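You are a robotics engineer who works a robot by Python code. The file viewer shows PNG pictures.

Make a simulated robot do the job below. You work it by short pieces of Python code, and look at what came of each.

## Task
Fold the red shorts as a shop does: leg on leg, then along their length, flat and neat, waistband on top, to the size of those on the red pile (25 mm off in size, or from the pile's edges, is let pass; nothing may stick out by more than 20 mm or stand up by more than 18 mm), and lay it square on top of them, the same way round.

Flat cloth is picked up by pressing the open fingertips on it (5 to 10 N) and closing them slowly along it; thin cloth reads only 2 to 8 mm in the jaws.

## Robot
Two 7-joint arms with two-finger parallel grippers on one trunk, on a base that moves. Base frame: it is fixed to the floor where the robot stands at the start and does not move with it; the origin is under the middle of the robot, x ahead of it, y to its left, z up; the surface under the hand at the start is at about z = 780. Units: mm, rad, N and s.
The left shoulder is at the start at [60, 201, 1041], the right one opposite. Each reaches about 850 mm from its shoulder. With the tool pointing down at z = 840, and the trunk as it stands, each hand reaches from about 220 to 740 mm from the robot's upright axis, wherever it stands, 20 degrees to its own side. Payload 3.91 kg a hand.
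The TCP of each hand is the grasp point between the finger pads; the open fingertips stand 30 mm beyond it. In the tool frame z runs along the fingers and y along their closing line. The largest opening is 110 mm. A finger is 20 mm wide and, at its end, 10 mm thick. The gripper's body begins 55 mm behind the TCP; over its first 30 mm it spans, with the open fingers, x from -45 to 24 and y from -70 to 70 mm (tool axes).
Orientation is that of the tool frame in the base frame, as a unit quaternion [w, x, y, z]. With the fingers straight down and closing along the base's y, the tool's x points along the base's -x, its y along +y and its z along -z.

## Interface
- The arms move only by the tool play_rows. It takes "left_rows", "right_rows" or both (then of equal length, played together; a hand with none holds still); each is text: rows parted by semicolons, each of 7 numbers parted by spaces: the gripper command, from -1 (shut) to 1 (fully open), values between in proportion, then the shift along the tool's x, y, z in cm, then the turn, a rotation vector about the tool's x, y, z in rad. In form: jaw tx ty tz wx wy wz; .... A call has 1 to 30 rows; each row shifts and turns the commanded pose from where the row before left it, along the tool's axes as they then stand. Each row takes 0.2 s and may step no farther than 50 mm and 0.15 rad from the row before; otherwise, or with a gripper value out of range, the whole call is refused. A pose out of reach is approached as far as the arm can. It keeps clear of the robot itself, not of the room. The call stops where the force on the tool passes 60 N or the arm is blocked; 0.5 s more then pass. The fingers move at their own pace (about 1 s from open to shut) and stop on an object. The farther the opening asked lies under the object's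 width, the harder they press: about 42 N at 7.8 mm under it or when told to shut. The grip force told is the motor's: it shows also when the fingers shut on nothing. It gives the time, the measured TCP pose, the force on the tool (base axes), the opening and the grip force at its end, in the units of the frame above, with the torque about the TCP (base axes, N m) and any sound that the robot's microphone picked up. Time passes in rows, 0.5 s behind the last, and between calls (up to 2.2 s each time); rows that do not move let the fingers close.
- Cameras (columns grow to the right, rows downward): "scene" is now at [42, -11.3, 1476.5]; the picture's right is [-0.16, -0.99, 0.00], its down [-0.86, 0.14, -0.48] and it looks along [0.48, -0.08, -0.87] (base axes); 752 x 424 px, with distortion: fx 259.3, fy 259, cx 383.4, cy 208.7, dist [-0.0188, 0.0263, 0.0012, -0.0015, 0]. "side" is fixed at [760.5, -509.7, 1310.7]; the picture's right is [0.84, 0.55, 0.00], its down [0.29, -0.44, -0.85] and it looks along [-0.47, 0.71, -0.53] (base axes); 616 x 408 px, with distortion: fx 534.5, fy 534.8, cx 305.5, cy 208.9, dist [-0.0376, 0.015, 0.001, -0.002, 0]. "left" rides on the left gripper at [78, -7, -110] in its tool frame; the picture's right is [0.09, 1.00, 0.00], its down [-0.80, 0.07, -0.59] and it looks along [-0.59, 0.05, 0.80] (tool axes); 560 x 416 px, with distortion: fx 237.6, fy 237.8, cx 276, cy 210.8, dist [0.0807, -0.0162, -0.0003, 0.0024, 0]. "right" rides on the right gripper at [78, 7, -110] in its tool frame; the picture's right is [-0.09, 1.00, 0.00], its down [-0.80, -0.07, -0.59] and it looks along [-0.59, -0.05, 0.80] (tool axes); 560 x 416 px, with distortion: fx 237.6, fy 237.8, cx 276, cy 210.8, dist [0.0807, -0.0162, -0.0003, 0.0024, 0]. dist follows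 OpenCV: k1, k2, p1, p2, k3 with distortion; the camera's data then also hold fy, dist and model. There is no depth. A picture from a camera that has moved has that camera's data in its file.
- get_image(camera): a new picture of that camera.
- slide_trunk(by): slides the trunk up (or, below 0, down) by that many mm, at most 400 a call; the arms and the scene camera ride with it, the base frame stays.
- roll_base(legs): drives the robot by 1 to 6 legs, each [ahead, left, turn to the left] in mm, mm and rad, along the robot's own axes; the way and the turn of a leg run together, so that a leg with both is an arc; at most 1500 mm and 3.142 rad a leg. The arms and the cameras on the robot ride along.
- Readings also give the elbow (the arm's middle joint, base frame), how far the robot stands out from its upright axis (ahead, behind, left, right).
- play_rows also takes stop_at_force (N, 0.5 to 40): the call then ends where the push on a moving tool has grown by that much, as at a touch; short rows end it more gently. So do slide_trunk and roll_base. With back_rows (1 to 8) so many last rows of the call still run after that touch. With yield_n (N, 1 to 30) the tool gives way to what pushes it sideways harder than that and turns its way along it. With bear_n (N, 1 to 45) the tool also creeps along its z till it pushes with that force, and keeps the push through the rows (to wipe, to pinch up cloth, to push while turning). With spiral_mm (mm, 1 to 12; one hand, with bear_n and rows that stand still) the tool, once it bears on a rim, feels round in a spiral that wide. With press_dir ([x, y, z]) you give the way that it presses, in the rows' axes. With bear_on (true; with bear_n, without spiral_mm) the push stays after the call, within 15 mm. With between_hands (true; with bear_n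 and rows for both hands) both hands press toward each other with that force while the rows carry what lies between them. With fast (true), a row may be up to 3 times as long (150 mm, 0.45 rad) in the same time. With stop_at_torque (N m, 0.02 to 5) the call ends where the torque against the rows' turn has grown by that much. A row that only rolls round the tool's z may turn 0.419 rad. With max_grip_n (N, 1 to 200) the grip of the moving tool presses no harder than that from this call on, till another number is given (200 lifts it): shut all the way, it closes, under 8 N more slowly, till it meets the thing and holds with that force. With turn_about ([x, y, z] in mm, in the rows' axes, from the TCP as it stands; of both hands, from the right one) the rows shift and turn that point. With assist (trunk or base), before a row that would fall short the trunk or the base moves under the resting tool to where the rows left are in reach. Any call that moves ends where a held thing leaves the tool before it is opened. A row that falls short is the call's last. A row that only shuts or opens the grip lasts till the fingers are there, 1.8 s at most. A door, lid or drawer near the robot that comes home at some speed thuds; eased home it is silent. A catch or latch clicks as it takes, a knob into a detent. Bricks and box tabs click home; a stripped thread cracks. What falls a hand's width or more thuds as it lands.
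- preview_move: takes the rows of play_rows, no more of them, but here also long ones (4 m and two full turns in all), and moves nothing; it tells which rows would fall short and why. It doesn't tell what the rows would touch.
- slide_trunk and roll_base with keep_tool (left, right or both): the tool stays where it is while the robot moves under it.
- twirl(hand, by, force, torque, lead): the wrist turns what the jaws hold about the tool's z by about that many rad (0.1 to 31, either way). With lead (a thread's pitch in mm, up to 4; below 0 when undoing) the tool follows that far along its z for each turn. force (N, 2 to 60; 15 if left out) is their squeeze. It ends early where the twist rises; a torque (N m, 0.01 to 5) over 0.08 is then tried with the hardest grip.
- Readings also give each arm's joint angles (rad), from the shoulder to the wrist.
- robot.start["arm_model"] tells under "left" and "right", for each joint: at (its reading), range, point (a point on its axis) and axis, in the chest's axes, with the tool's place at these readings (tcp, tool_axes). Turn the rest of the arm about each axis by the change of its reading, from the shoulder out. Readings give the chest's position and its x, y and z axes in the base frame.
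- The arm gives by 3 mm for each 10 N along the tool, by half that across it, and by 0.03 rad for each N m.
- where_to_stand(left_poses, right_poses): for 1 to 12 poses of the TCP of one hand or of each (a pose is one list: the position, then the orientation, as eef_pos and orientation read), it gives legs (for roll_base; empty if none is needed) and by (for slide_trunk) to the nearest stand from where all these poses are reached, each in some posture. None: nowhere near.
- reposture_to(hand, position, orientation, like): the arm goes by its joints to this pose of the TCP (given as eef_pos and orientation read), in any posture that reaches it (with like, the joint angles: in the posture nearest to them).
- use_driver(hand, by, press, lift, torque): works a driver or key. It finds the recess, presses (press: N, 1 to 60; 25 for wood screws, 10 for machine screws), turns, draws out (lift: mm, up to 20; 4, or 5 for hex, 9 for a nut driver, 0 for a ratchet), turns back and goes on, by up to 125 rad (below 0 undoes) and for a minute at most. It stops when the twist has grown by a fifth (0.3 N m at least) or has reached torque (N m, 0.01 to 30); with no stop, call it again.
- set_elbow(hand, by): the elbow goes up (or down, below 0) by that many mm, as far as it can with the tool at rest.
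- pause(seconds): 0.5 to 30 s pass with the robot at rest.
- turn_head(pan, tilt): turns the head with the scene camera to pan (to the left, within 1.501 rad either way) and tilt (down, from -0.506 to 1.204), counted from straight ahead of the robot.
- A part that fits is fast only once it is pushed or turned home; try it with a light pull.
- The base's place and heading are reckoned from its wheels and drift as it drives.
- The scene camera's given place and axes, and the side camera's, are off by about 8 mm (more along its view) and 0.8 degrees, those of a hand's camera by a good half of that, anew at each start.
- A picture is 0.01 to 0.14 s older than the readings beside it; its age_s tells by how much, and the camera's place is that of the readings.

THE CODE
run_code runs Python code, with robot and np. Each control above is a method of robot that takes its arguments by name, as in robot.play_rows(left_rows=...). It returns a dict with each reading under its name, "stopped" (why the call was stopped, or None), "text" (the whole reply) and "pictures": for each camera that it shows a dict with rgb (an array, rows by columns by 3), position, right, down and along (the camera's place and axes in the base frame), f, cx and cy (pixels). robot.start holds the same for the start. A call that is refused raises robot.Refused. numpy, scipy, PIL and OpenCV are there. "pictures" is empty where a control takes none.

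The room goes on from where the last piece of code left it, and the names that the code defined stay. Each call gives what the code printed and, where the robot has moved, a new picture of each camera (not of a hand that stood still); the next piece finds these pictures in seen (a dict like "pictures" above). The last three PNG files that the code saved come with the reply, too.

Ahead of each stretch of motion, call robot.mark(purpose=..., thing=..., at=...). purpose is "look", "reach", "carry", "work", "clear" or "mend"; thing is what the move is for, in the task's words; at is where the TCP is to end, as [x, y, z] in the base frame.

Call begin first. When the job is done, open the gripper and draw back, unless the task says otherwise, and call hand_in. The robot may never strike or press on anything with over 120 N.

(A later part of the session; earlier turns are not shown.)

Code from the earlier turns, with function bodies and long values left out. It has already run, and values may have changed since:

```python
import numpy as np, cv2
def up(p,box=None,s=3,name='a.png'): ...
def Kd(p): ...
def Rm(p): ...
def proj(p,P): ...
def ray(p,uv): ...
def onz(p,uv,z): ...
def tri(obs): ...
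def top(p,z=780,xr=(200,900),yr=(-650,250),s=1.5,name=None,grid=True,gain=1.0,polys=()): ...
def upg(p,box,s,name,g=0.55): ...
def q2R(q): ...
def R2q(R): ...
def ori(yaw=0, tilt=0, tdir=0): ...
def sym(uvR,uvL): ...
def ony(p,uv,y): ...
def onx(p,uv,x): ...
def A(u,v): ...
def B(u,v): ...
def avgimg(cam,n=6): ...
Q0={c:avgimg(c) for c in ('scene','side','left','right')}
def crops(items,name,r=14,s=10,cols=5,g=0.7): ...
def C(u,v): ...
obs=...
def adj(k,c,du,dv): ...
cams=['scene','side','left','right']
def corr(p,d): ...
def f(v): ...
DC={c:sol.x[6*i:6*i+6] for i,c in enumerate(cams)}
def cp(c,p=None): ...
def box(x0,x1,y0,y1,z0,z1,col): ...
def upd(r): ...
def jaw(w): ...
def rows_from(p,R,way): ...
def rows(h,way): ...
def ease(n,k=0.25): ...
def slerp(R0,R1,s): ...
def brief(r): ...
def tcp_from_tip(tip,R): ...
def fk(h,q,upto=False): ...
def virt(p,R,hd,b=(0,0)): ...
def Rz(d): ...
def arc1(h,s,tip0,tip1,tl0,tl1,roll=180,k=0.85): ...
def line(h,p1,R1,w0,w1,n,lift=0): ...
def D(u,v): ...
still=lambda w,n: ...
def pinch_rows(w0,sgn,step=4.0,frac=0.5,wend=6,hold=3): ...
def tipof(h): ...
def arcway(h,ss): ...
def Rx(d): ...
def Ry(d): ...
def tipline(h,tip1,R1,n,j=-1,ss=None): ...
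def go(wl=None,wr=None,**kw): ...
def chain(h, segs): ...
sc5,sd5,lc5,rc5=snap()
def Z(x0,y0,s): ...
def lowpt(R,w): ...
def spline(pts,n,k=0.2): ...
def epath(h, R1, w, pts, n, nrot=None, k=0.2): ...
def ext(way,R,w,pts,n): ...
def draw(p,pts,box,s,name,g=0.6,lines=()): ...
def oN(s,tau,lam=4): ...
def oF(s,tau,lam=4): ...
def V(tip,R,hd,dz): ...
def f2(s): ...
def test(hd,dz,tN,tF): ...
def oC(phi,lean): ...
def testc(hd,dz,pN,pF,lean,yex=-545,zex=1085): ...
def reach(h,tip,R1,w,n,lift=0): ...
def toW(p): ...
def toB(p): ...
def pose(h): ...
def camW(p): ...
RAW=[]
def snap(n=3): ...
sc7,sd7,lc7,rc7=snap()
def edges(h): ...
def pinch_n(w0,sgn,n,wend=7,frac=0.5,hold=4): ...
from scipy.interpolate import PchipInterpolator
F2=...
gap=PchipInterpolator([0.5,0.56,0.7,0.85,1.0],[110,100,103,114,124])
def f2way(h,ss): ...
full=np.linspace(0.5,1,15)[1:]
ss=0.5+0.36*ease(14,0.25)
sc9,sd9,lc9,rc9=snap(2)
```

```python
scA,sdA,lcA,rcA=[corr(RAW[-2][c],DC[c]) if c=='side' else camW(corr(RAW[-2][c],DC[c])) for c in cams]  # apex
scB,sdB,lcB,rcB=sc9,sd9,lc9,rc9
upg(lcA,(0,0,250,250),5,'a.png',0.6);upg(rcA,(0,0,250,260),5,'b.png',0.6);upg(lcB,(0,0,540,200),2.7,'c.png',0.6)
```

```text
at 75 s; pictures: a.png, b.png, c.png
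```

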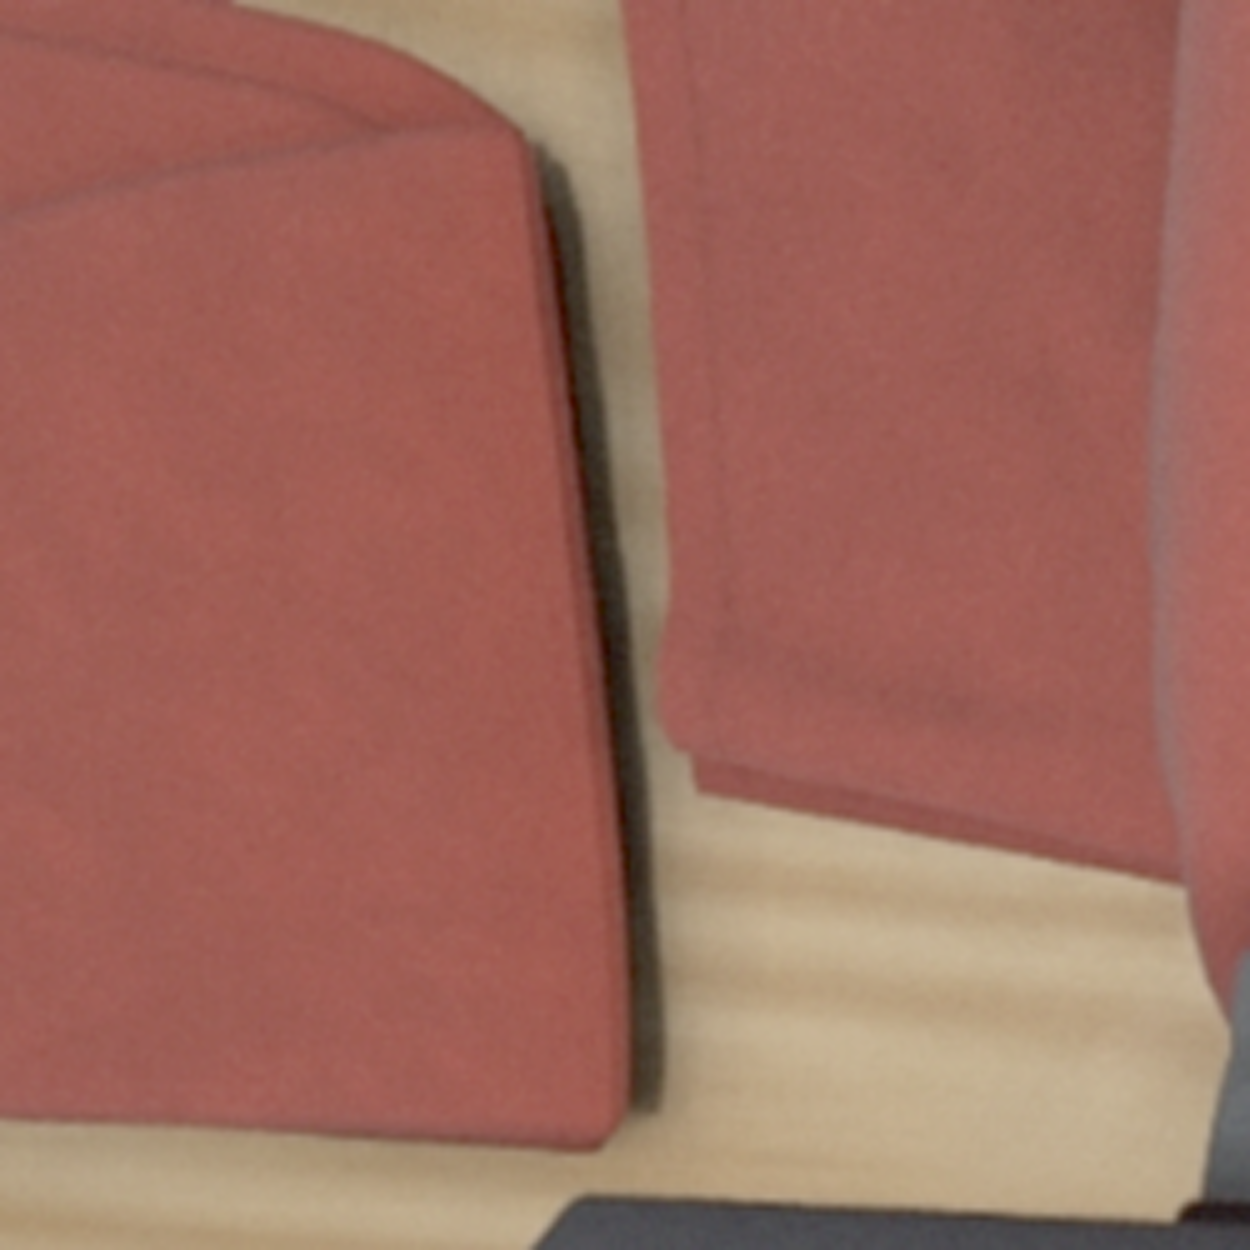

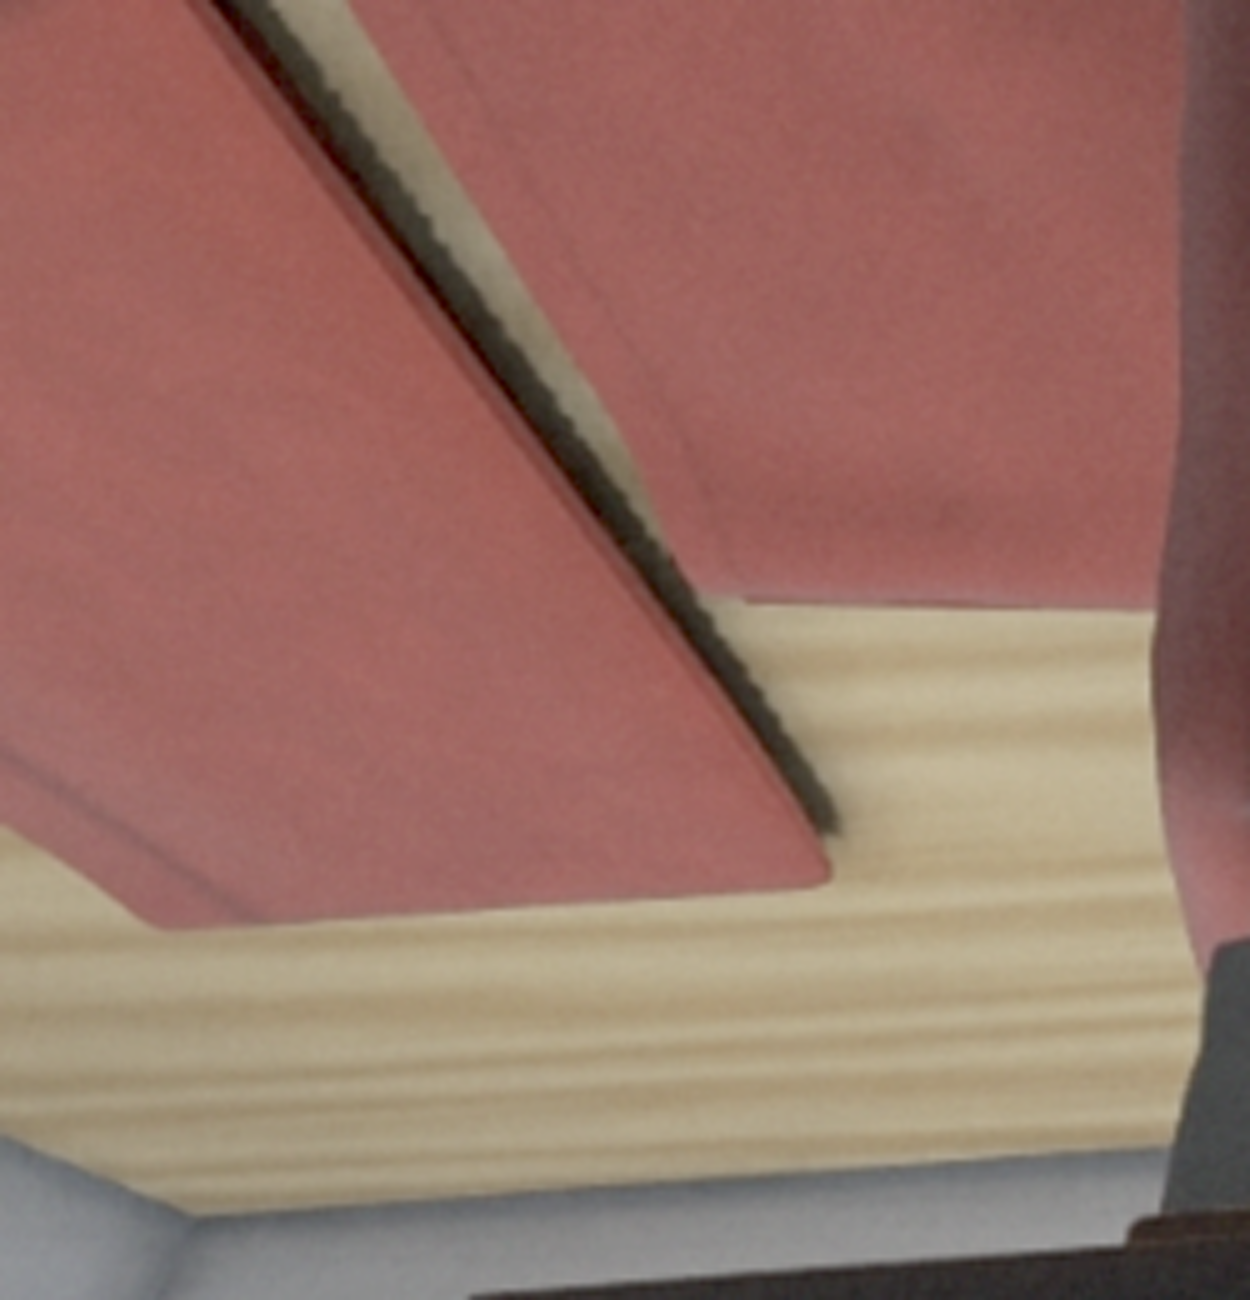

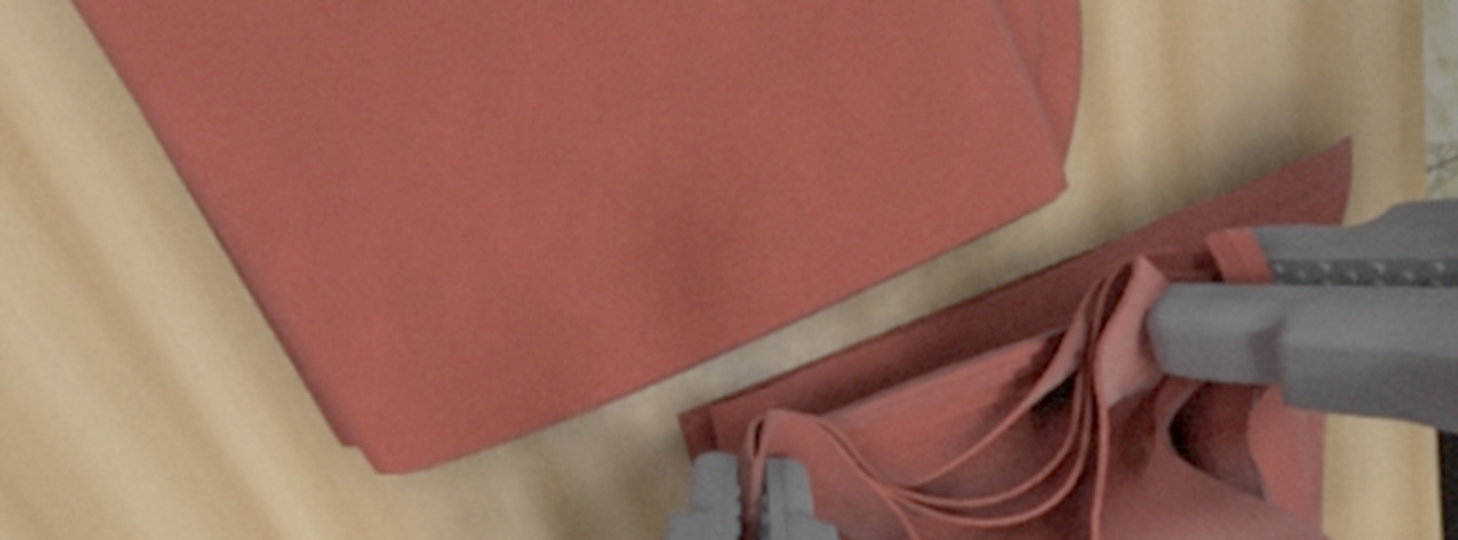

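```python
upg(rcB,(0,0,420,250),3.4,'a.png',0.55);upg(sc7,(260,115,380,220),11,'b.png',0.7);upg(sc5,(480,140,600,255),10,'c.png',0.7)
```

```text
at 75 s; pictures: a.png, b.png, c.png
```

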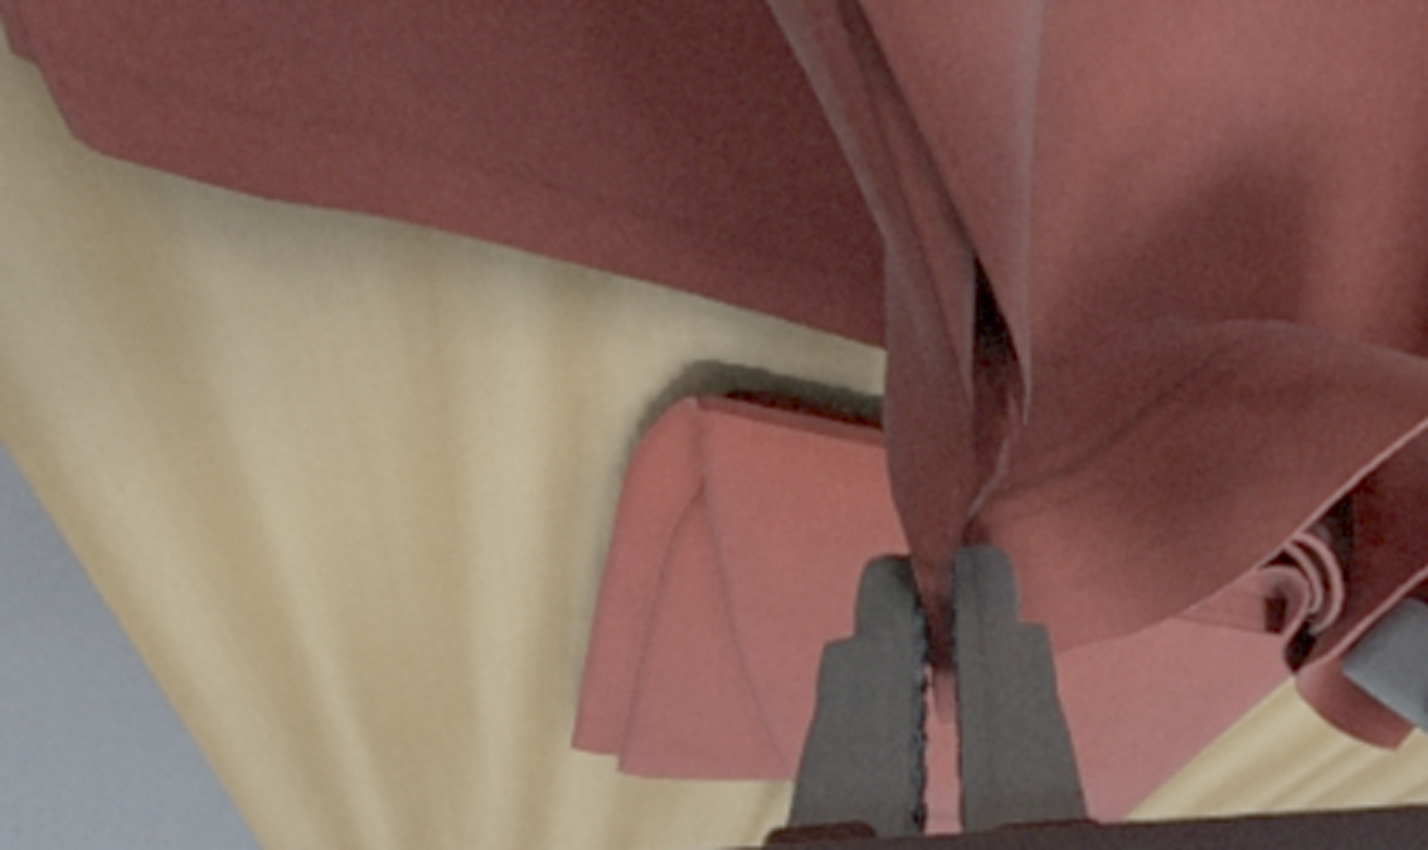

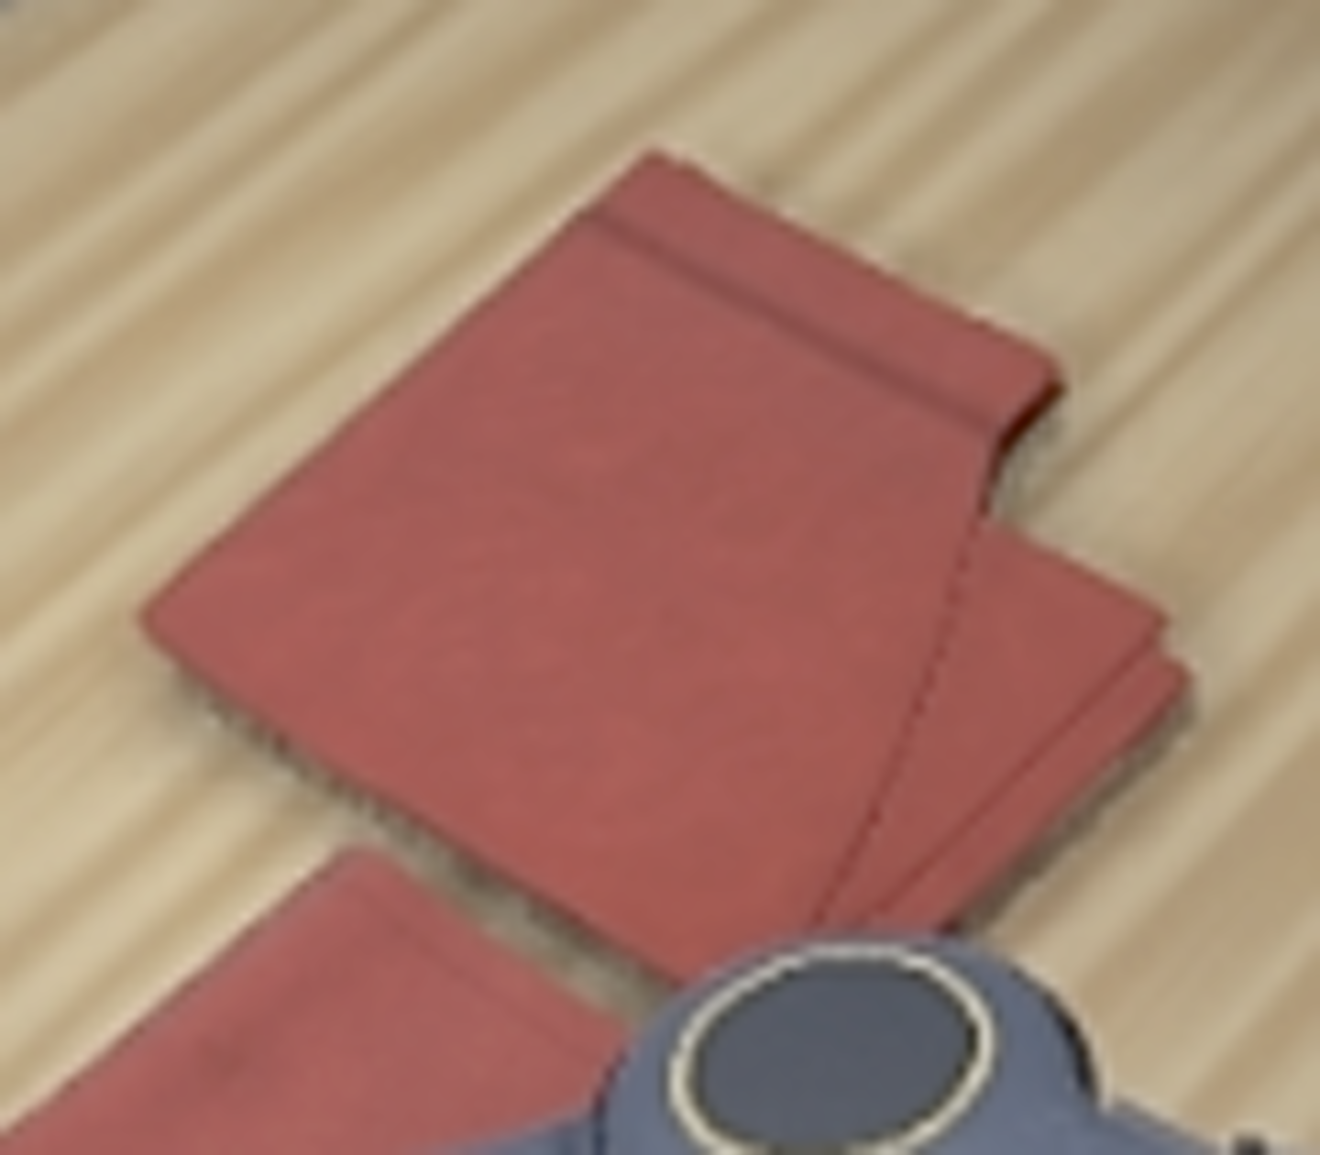

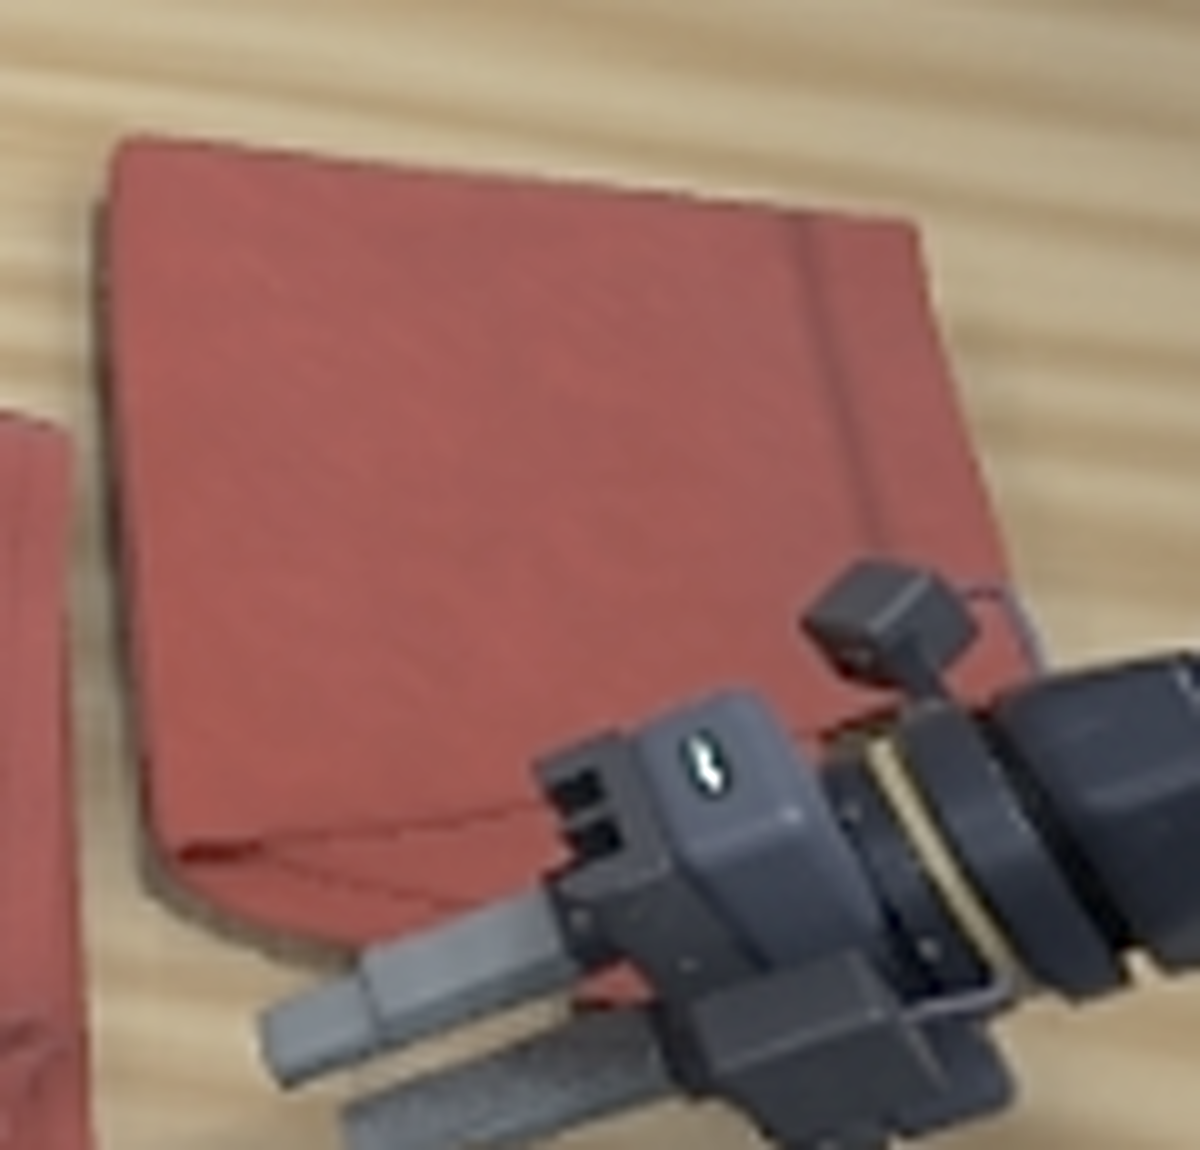

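```python
a5=Z(0,0,5);lb=Z(0,0,2.7);rb=Z(0,0,3.4);s7=Z(260,115,11)
rc0=corr(Q0['right'],DC['right']);sc0=corr(Q0['scene'],DC['scene'])
T={'fold far':[(lcA,a5(615,1142)),(rcA,a5(828,880)),(lcB,lb(385,472)),(sc7,s7(138,618))],
'fold near':[(lcA,a5(522,135)),(lcB,lb(1066,186)),(rcB,rb(694,398))],
'waist far':[(rcA,a5(157,932)),(sc7,s7(653,147))],
'leg low':[(rcB,rb(572,747)),(sc7,s7(1192,678)),(rc0,obs['pl2']['right'])],
'leg top':[(rcB,rb(619,773)),(sc7,s7(1170,620)),(rc0,obs['pl1']['right'])],
'waist near':[(sc7,s7(1060,368)),(rc0,obs['pw']['right']),(sc0,obs['pw']['scene'])],
'my inner hem low':[(lcA,a5(700,795)),(rcA,a5(745,603)),(lcB,lb(678,414))],
'my outer hem top':[(lcB,lb(1352,135)),(rcB,rb(72,135))]}
for k,o in T.items():
    X,e=tri(o);print(k,X.round(1),[x.tolist() for x in e])
for z in(808,812,816):print(z,'waist far',onz(rcA,a5(157,932),z).round(),onz(sc7,s7(653,147),z).round(),'waist near',onz(sc7,s7(1060,368),z).round())
```

```text
fold far [ 663.5 -282.1  804.1] [[-0.5, -1.4], [0.8, -0.4], [-1.7, 1.4], [0.1, -0.4]]
fold near [ 397.5 -281.8  794.9] [[0.7, -0.2], [-0.9, 0.8], [-0.5, 1.5]]
waist far [ 657.8 -530.4  814.1] [[-0.3, -0.4], [-0.2, -0.1]]
leg low [ 370.  -464.7  795.2] [[0.5, 0.5], [0.2, -0.6], [1.9, -1.4]]
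leg top [ 388.7 -477.6  799. ] [[-0.0, 0.1], [0.0, -0.7], [1.7, -1.2]]
waist near [ 479.8 -533.4  814.9] [[-0.9, -1.3], [0.1, -1.5], [-0.1, 1.1]]
my inner hem low [ 559.5 -262.6  780.1] [[-0.7, -0.3], [0.8, 0.0], [-0.1, -0.2]]
my outer hem top [ 283.5 -257.6  790.8] [[1.0, -0.9], [1.1, -0.9]]
808 waist far [[ 666. -541.  808.]] [[ 662. -534.  808.]] waist near [[ 477. -535.  808.]]
812 waist far [[ 661. -534.  812.]] [[ 659. -532.  812.]] waist near [[ 475. -532.  812.]]
816 waist far [[ 657. -528.  816.]] [[ 655. -529.  816.]] waist near [[ 473. -530.  816.]]
at 75 s; pictures: none, as the robot has not moved
```

```python
RF1=oF(1,18,8);RN1=oN(1,20,8)
def tl2(h,tip1,R1,n,dx):
    out=[];t0=tipof(h);R0=pose(h)[1]
    for i,s in enumerate(ease(n)):
        R=slerp(R0,R1,s);tip=t0+(np.array(tip1,float)-t0)*s;tip[0]=t0[0]+dx*min(1,(i+1)/2)+(tip1[0]-t0[0]-dx)*s
        out.append((tcp_from_tip(tip,R),R,-1))
    return out
r=go(tl2('left',[550,-300,830],RF1,9,-7),tl2('right',[446,-300,831],RN1,9,7))
sc9,sd9,lc9,rc9=snap(3)
upg(sd9,(60,190,440,408),3.6,'a.png',0.6);top(sc9,z=795,xr=(200,750),yr=(-600,100),s=1.9,name='b.png')
```

```text
t 77.1 stopped None
left [571.4, -274.9, 858.8] [0.153, 0.716, -0.678, 0.066] F [-10.9, -0.2, -0.4] w 5.1 g 42.1 q [-0.049, 1.061, -0.384, 1.311, 0.483, 0.707, 1.909]
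right [448.6, -275.6, 858.6] [0.169, 0.693, 0.697, -0.076] F [11.0, 1.0, -0.4] w 5.1 g 42.2 q [-0.337, 1.44, 0.59, 1.264, -1.499, 1.166, 2.292]
  | left joints allow a turn about the tool's z of: [5.934, -1.396]
  | right joints allow a turn about the tool's z of: [0.698, -5.236]
  | robot x, y, heading: [-1.5, 0.5, -0.784]
tips [ 556.6 -300.3  830.5] [ 441.1 -298.6  830.7]
at 77 s; pictures: scene, right, left, side, a.png, b.png
```

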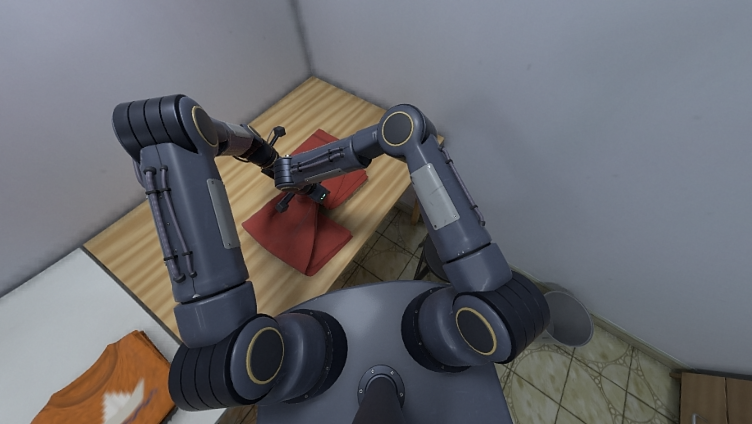

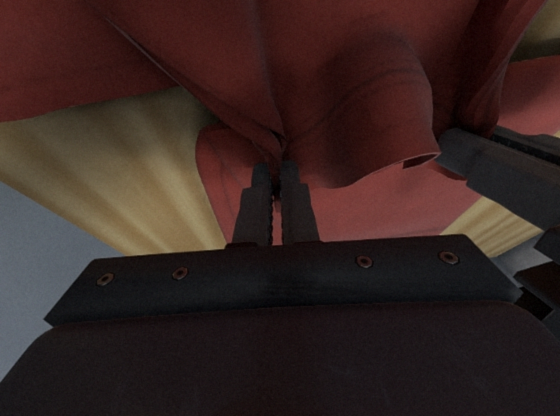

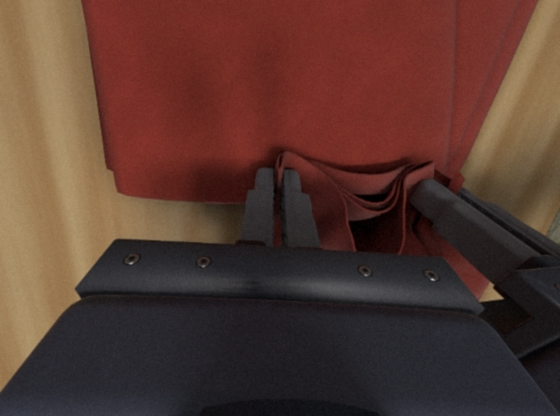

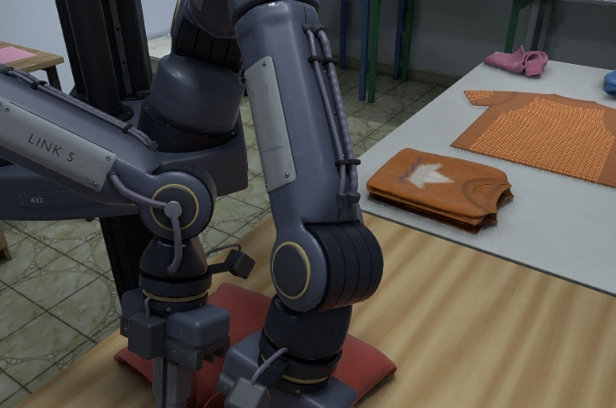

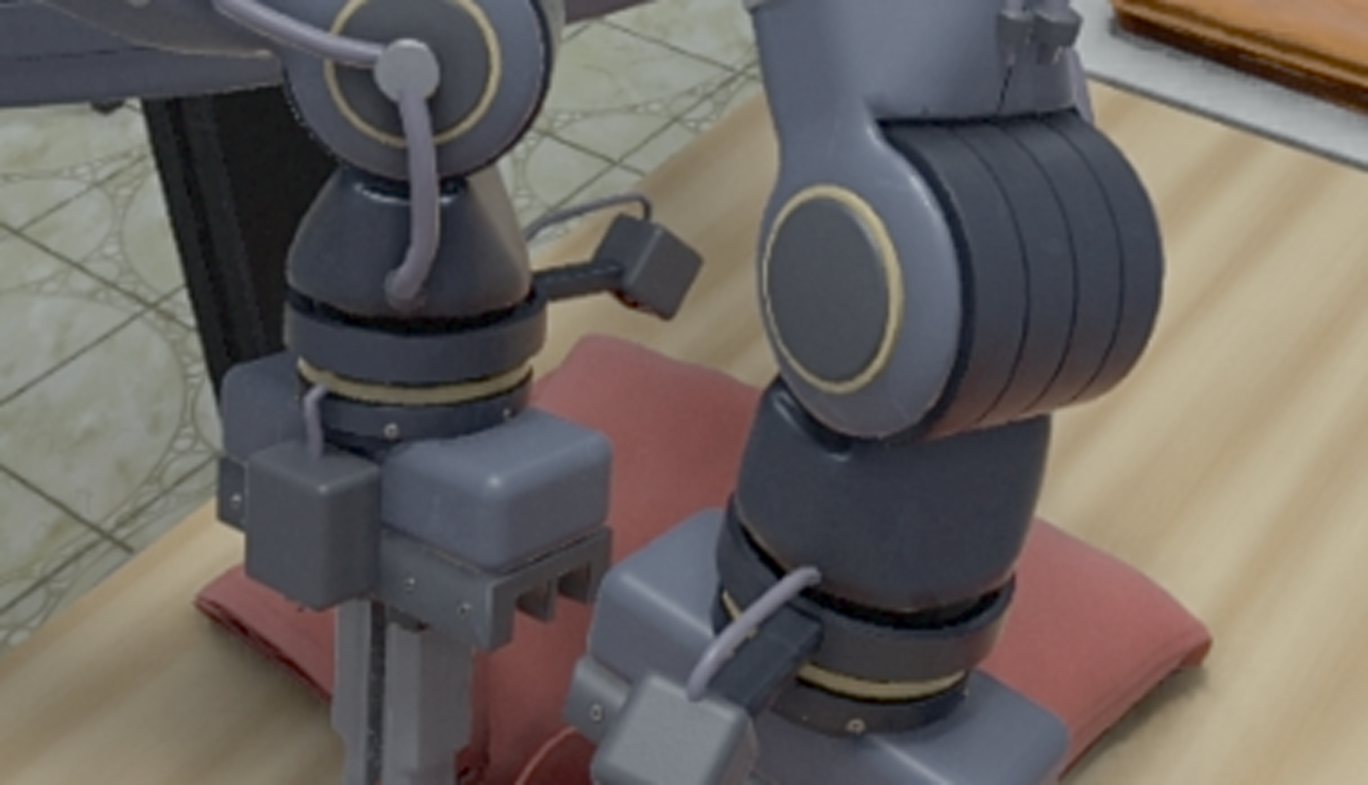

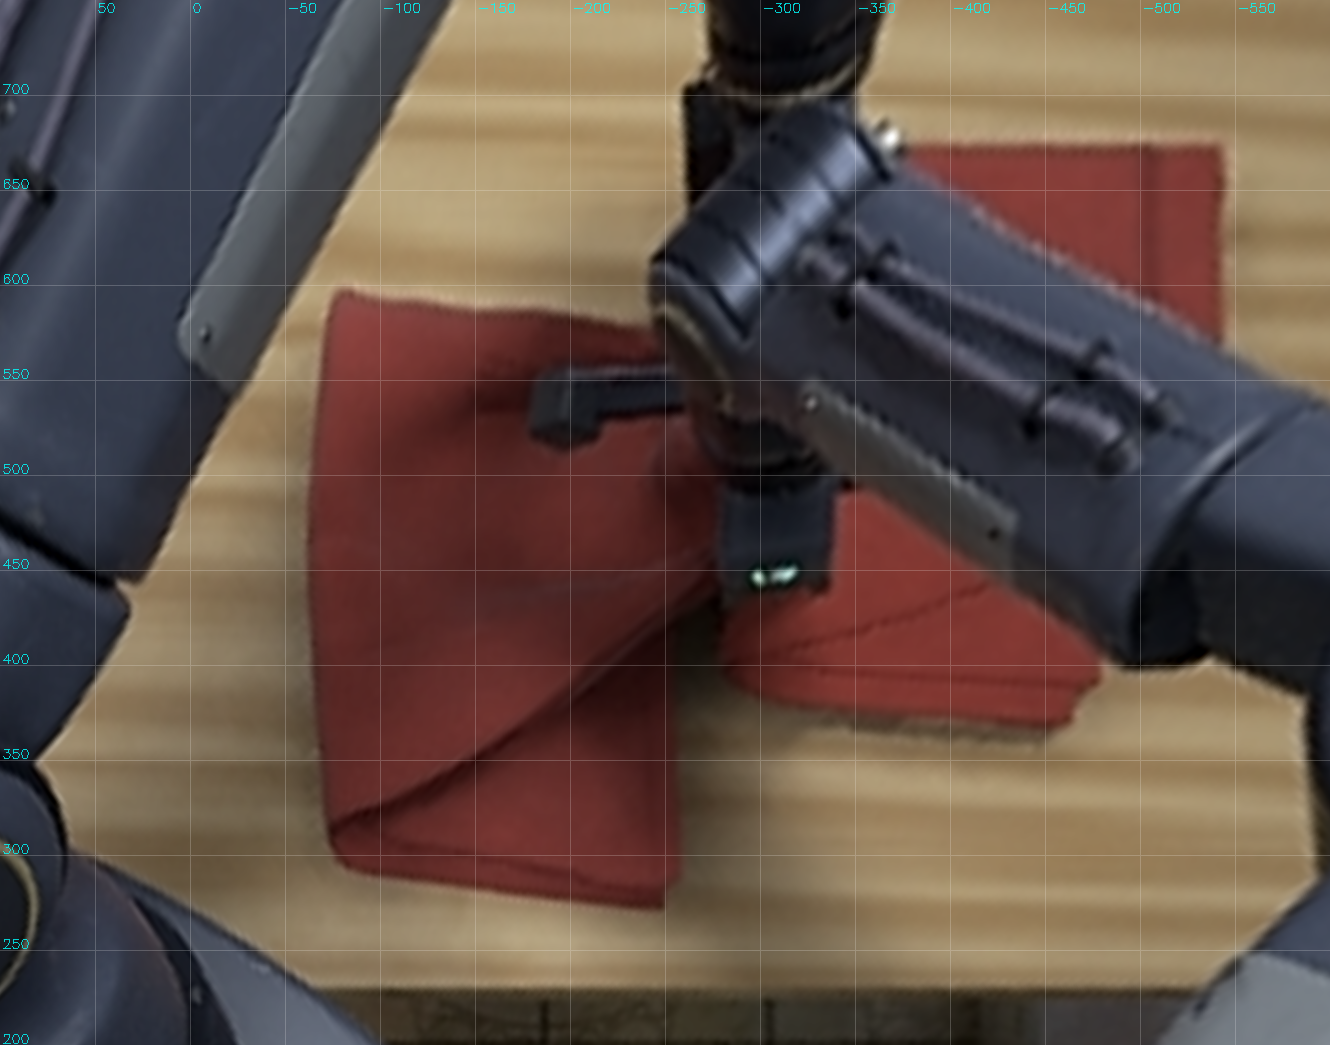

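```python
def rel(h,steps):
    p,R=pose(h);out=[]
    for d,w in steps: p=p+np.array(d,float);out.append((p,R,-1 if w is None else jaw(w)))
    return out
robot.mark(purpose='clear',thing='waistband of the red shorts',at=toB([385,-285,890]))
r=go(rel('left',[([-3,0,-2],None),([-2,0,-2],None),([0,0,0],None),([0,0,0],24)]),rel('right',[([3,0,-2],None),([2,0,-2],None),([0,0,0],None),([0,0,0],24)]))
sc9,sd9,lc9,rc9=snap(2)
upg(lc9,(200,100,520,280),4.4,'a.png',0.55);upg(rc9,(150,0,520,230),3.8,'b.png',0.5)
print(edges('left'),edges('right'))
```

```text
t 79.5 stopped None
left [572.0, -272.3, 854.4] [0.144, 0.719, -0.675, 0.077] F [0.5, -0.4, -0.2] w 24.0 g 0.0 q [-0.052, 1.059, -0.386, 1.339, 0.487, 0.656, 1.906]
right [450.4, -275.9, 852.3] [0.161, 0.694, 0.697, -0.083] F [-0.3, -0.2, 0.3] w 24.0 g 0.1 q [-0.342, 1.463, 0.586, 1.227, -1.484, 1.178, 2.265]
  | left joints allow a turn about the tool's z of: [5.934, -1.396]
  | right joints allow a turn about the tool's z of: [0.698, -5.236]
  | robot x, y, heading: [-1.5, 0.4, -0.784]
tips [ 558.1 -297.8  826. ] [ 442.3 -298.9  824.3]
[[545.7, -288.5, 824.2], [577.5, -288.0, 820.9]] [[454.6, -289.6, 822.2], [422.8, -289.4, 818.7]]
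at 80 s; pictures: scene, right, left, side, a.png, b.png
```

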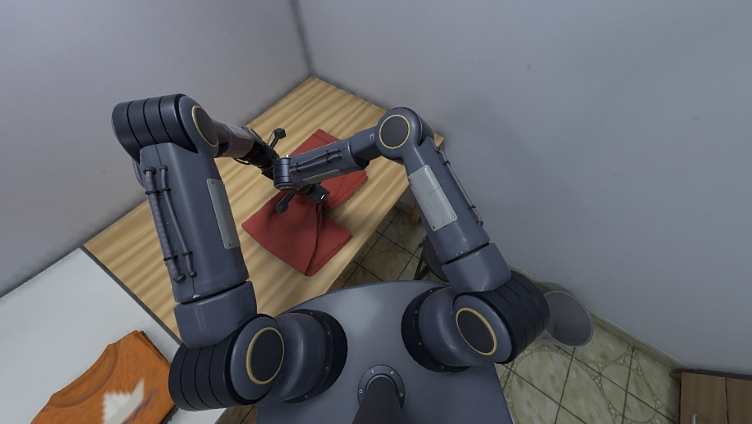

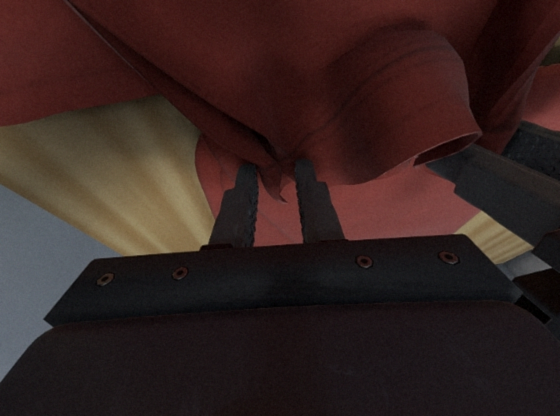

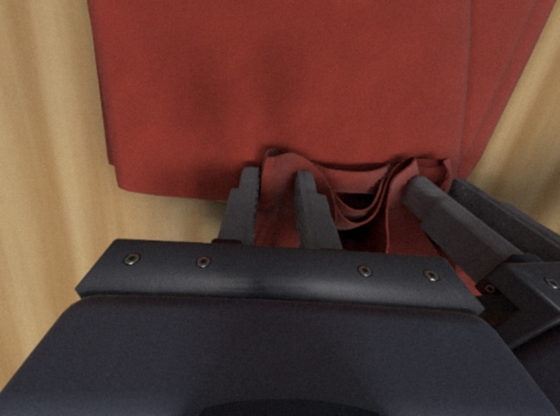

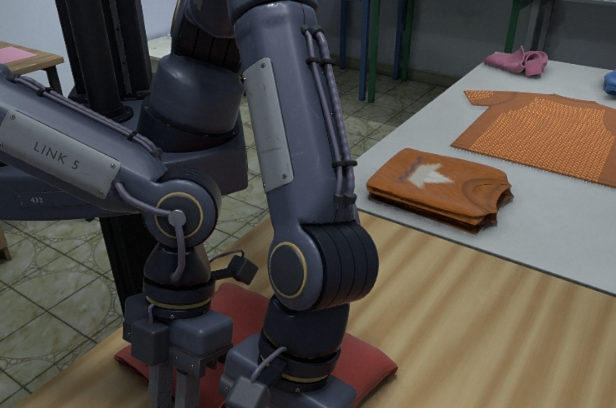

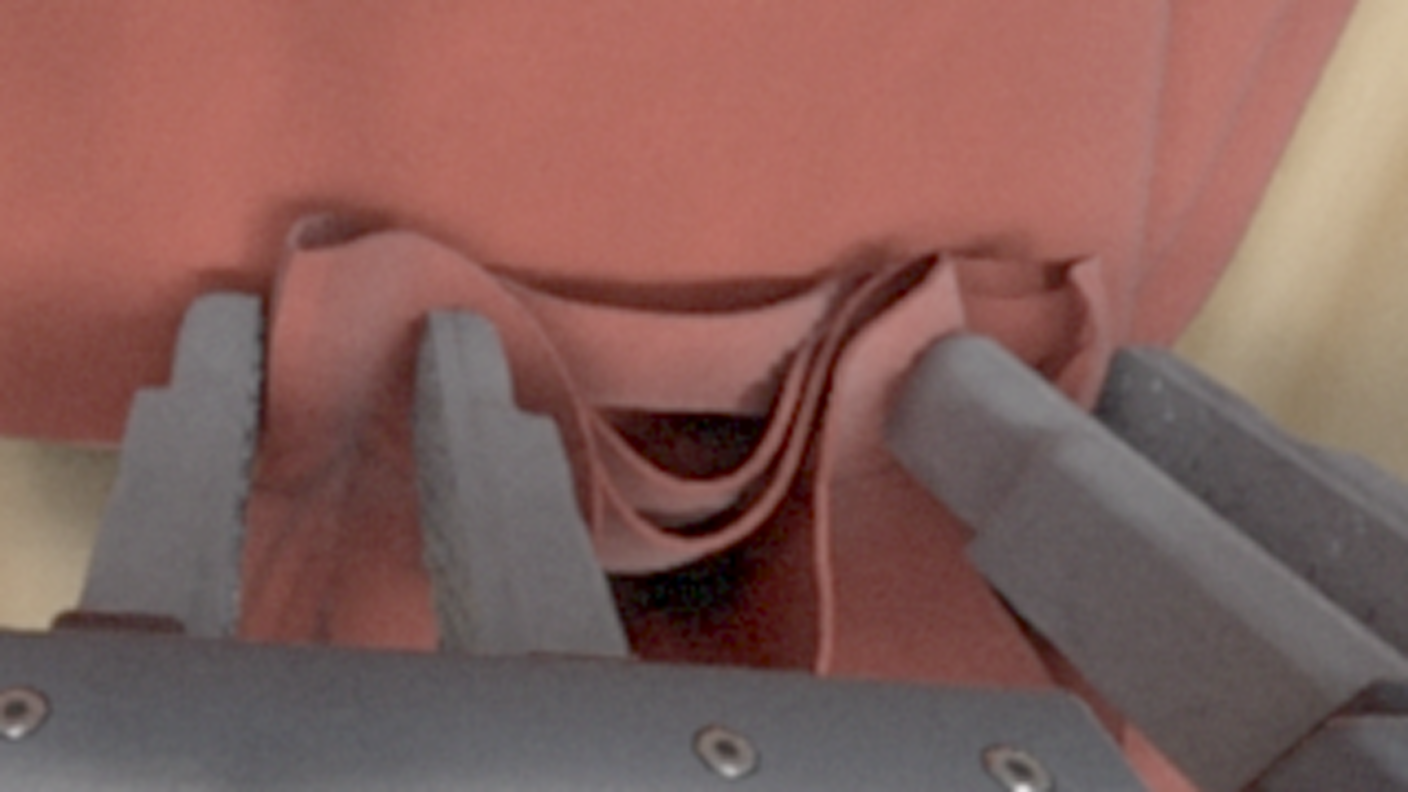

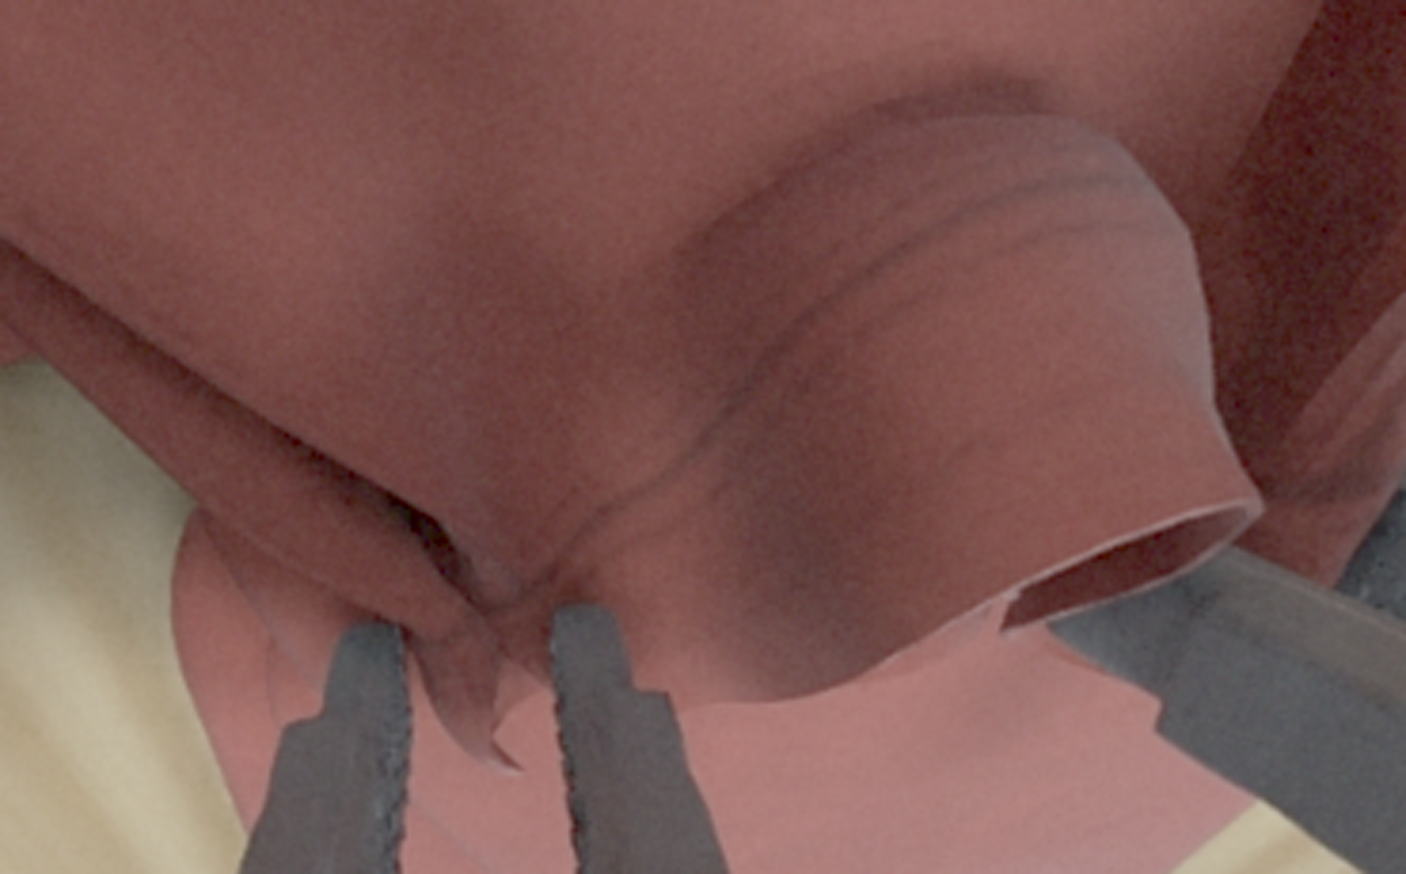

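```python
def fingerpath(h,side,w,pts,Rfun,n,k=0.15):
    # side: world x sign of the finger that is used; follows that finger's lowest inner tip edge
    p0,R0=pose(h);sg=1 if R0.apply([0,1,0])[0]*side>0 else -1
    e=min([np.array([x,sg*(w/2+4),30.]) for x in(-10,10)],key=lambda v:R0.apply(v)[2])
    P=spline([p0+R0.apply(e)]+list(pts),n,k);ss=ease(n,k)
    return [(P[i]-slerp(R0,Rfun,min(1,ss[i]*1.8)).apply(e),slerp(R0,Rfun,min(1,ss[i]*1.8)),jaw(w)) for i in range(n)]
wl=fingerpath('left',-1,24,[[550,-292,816],[575,-295,814],[600,-295,814],[612,-292,822],[616,-285,860]],oF(1,14,0),20)
wr=fingerpath('right',1,24,[[450,-293,815],[425,-295,813],[400,-295,812],[388,-292,820],[384,-285,860]],oN(1,16,0),20)
r=go(wl,wr)
sc9,sd9,lc9,rc9=snap(3)
top(sc9,z=795,xr=(200,750),yr=(-600,100),s=1.9,name='b.png')
```

```text
t 83.8 stopped None
left [642.3, -269.8, 891.7] [0.084, 0.713, -0.69, 0.087] F [0.3, -0.4, -0.4] w 24.0 g 0.0 q [-0.063, 1.093, -0.508, 1.098, 0.401, 0.829, 1.974]
right [379.3, -275.4, 891.4] [0.101, 0.691, 0.709, -0.097] F [0.0, 0.3, -0.2] w 24.0 g 0.1 q [-0.241, 1.295, 0.656, 1.494, -1.384, 1.253, 2.272]
  | left joints allow a turn about the tool's z of: [5.585, -1.222]
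  | right joints allow a turn about the tool's z of: [0.698, -5.236]
  | robot x, y, heading: [-1.5, 0.4, -0.784]
tips [ 631.3 -295.3  862.6] [ 368.2 -294.4  862.6]
at 84 s; pictures: scene, right, left, side, b.png
```

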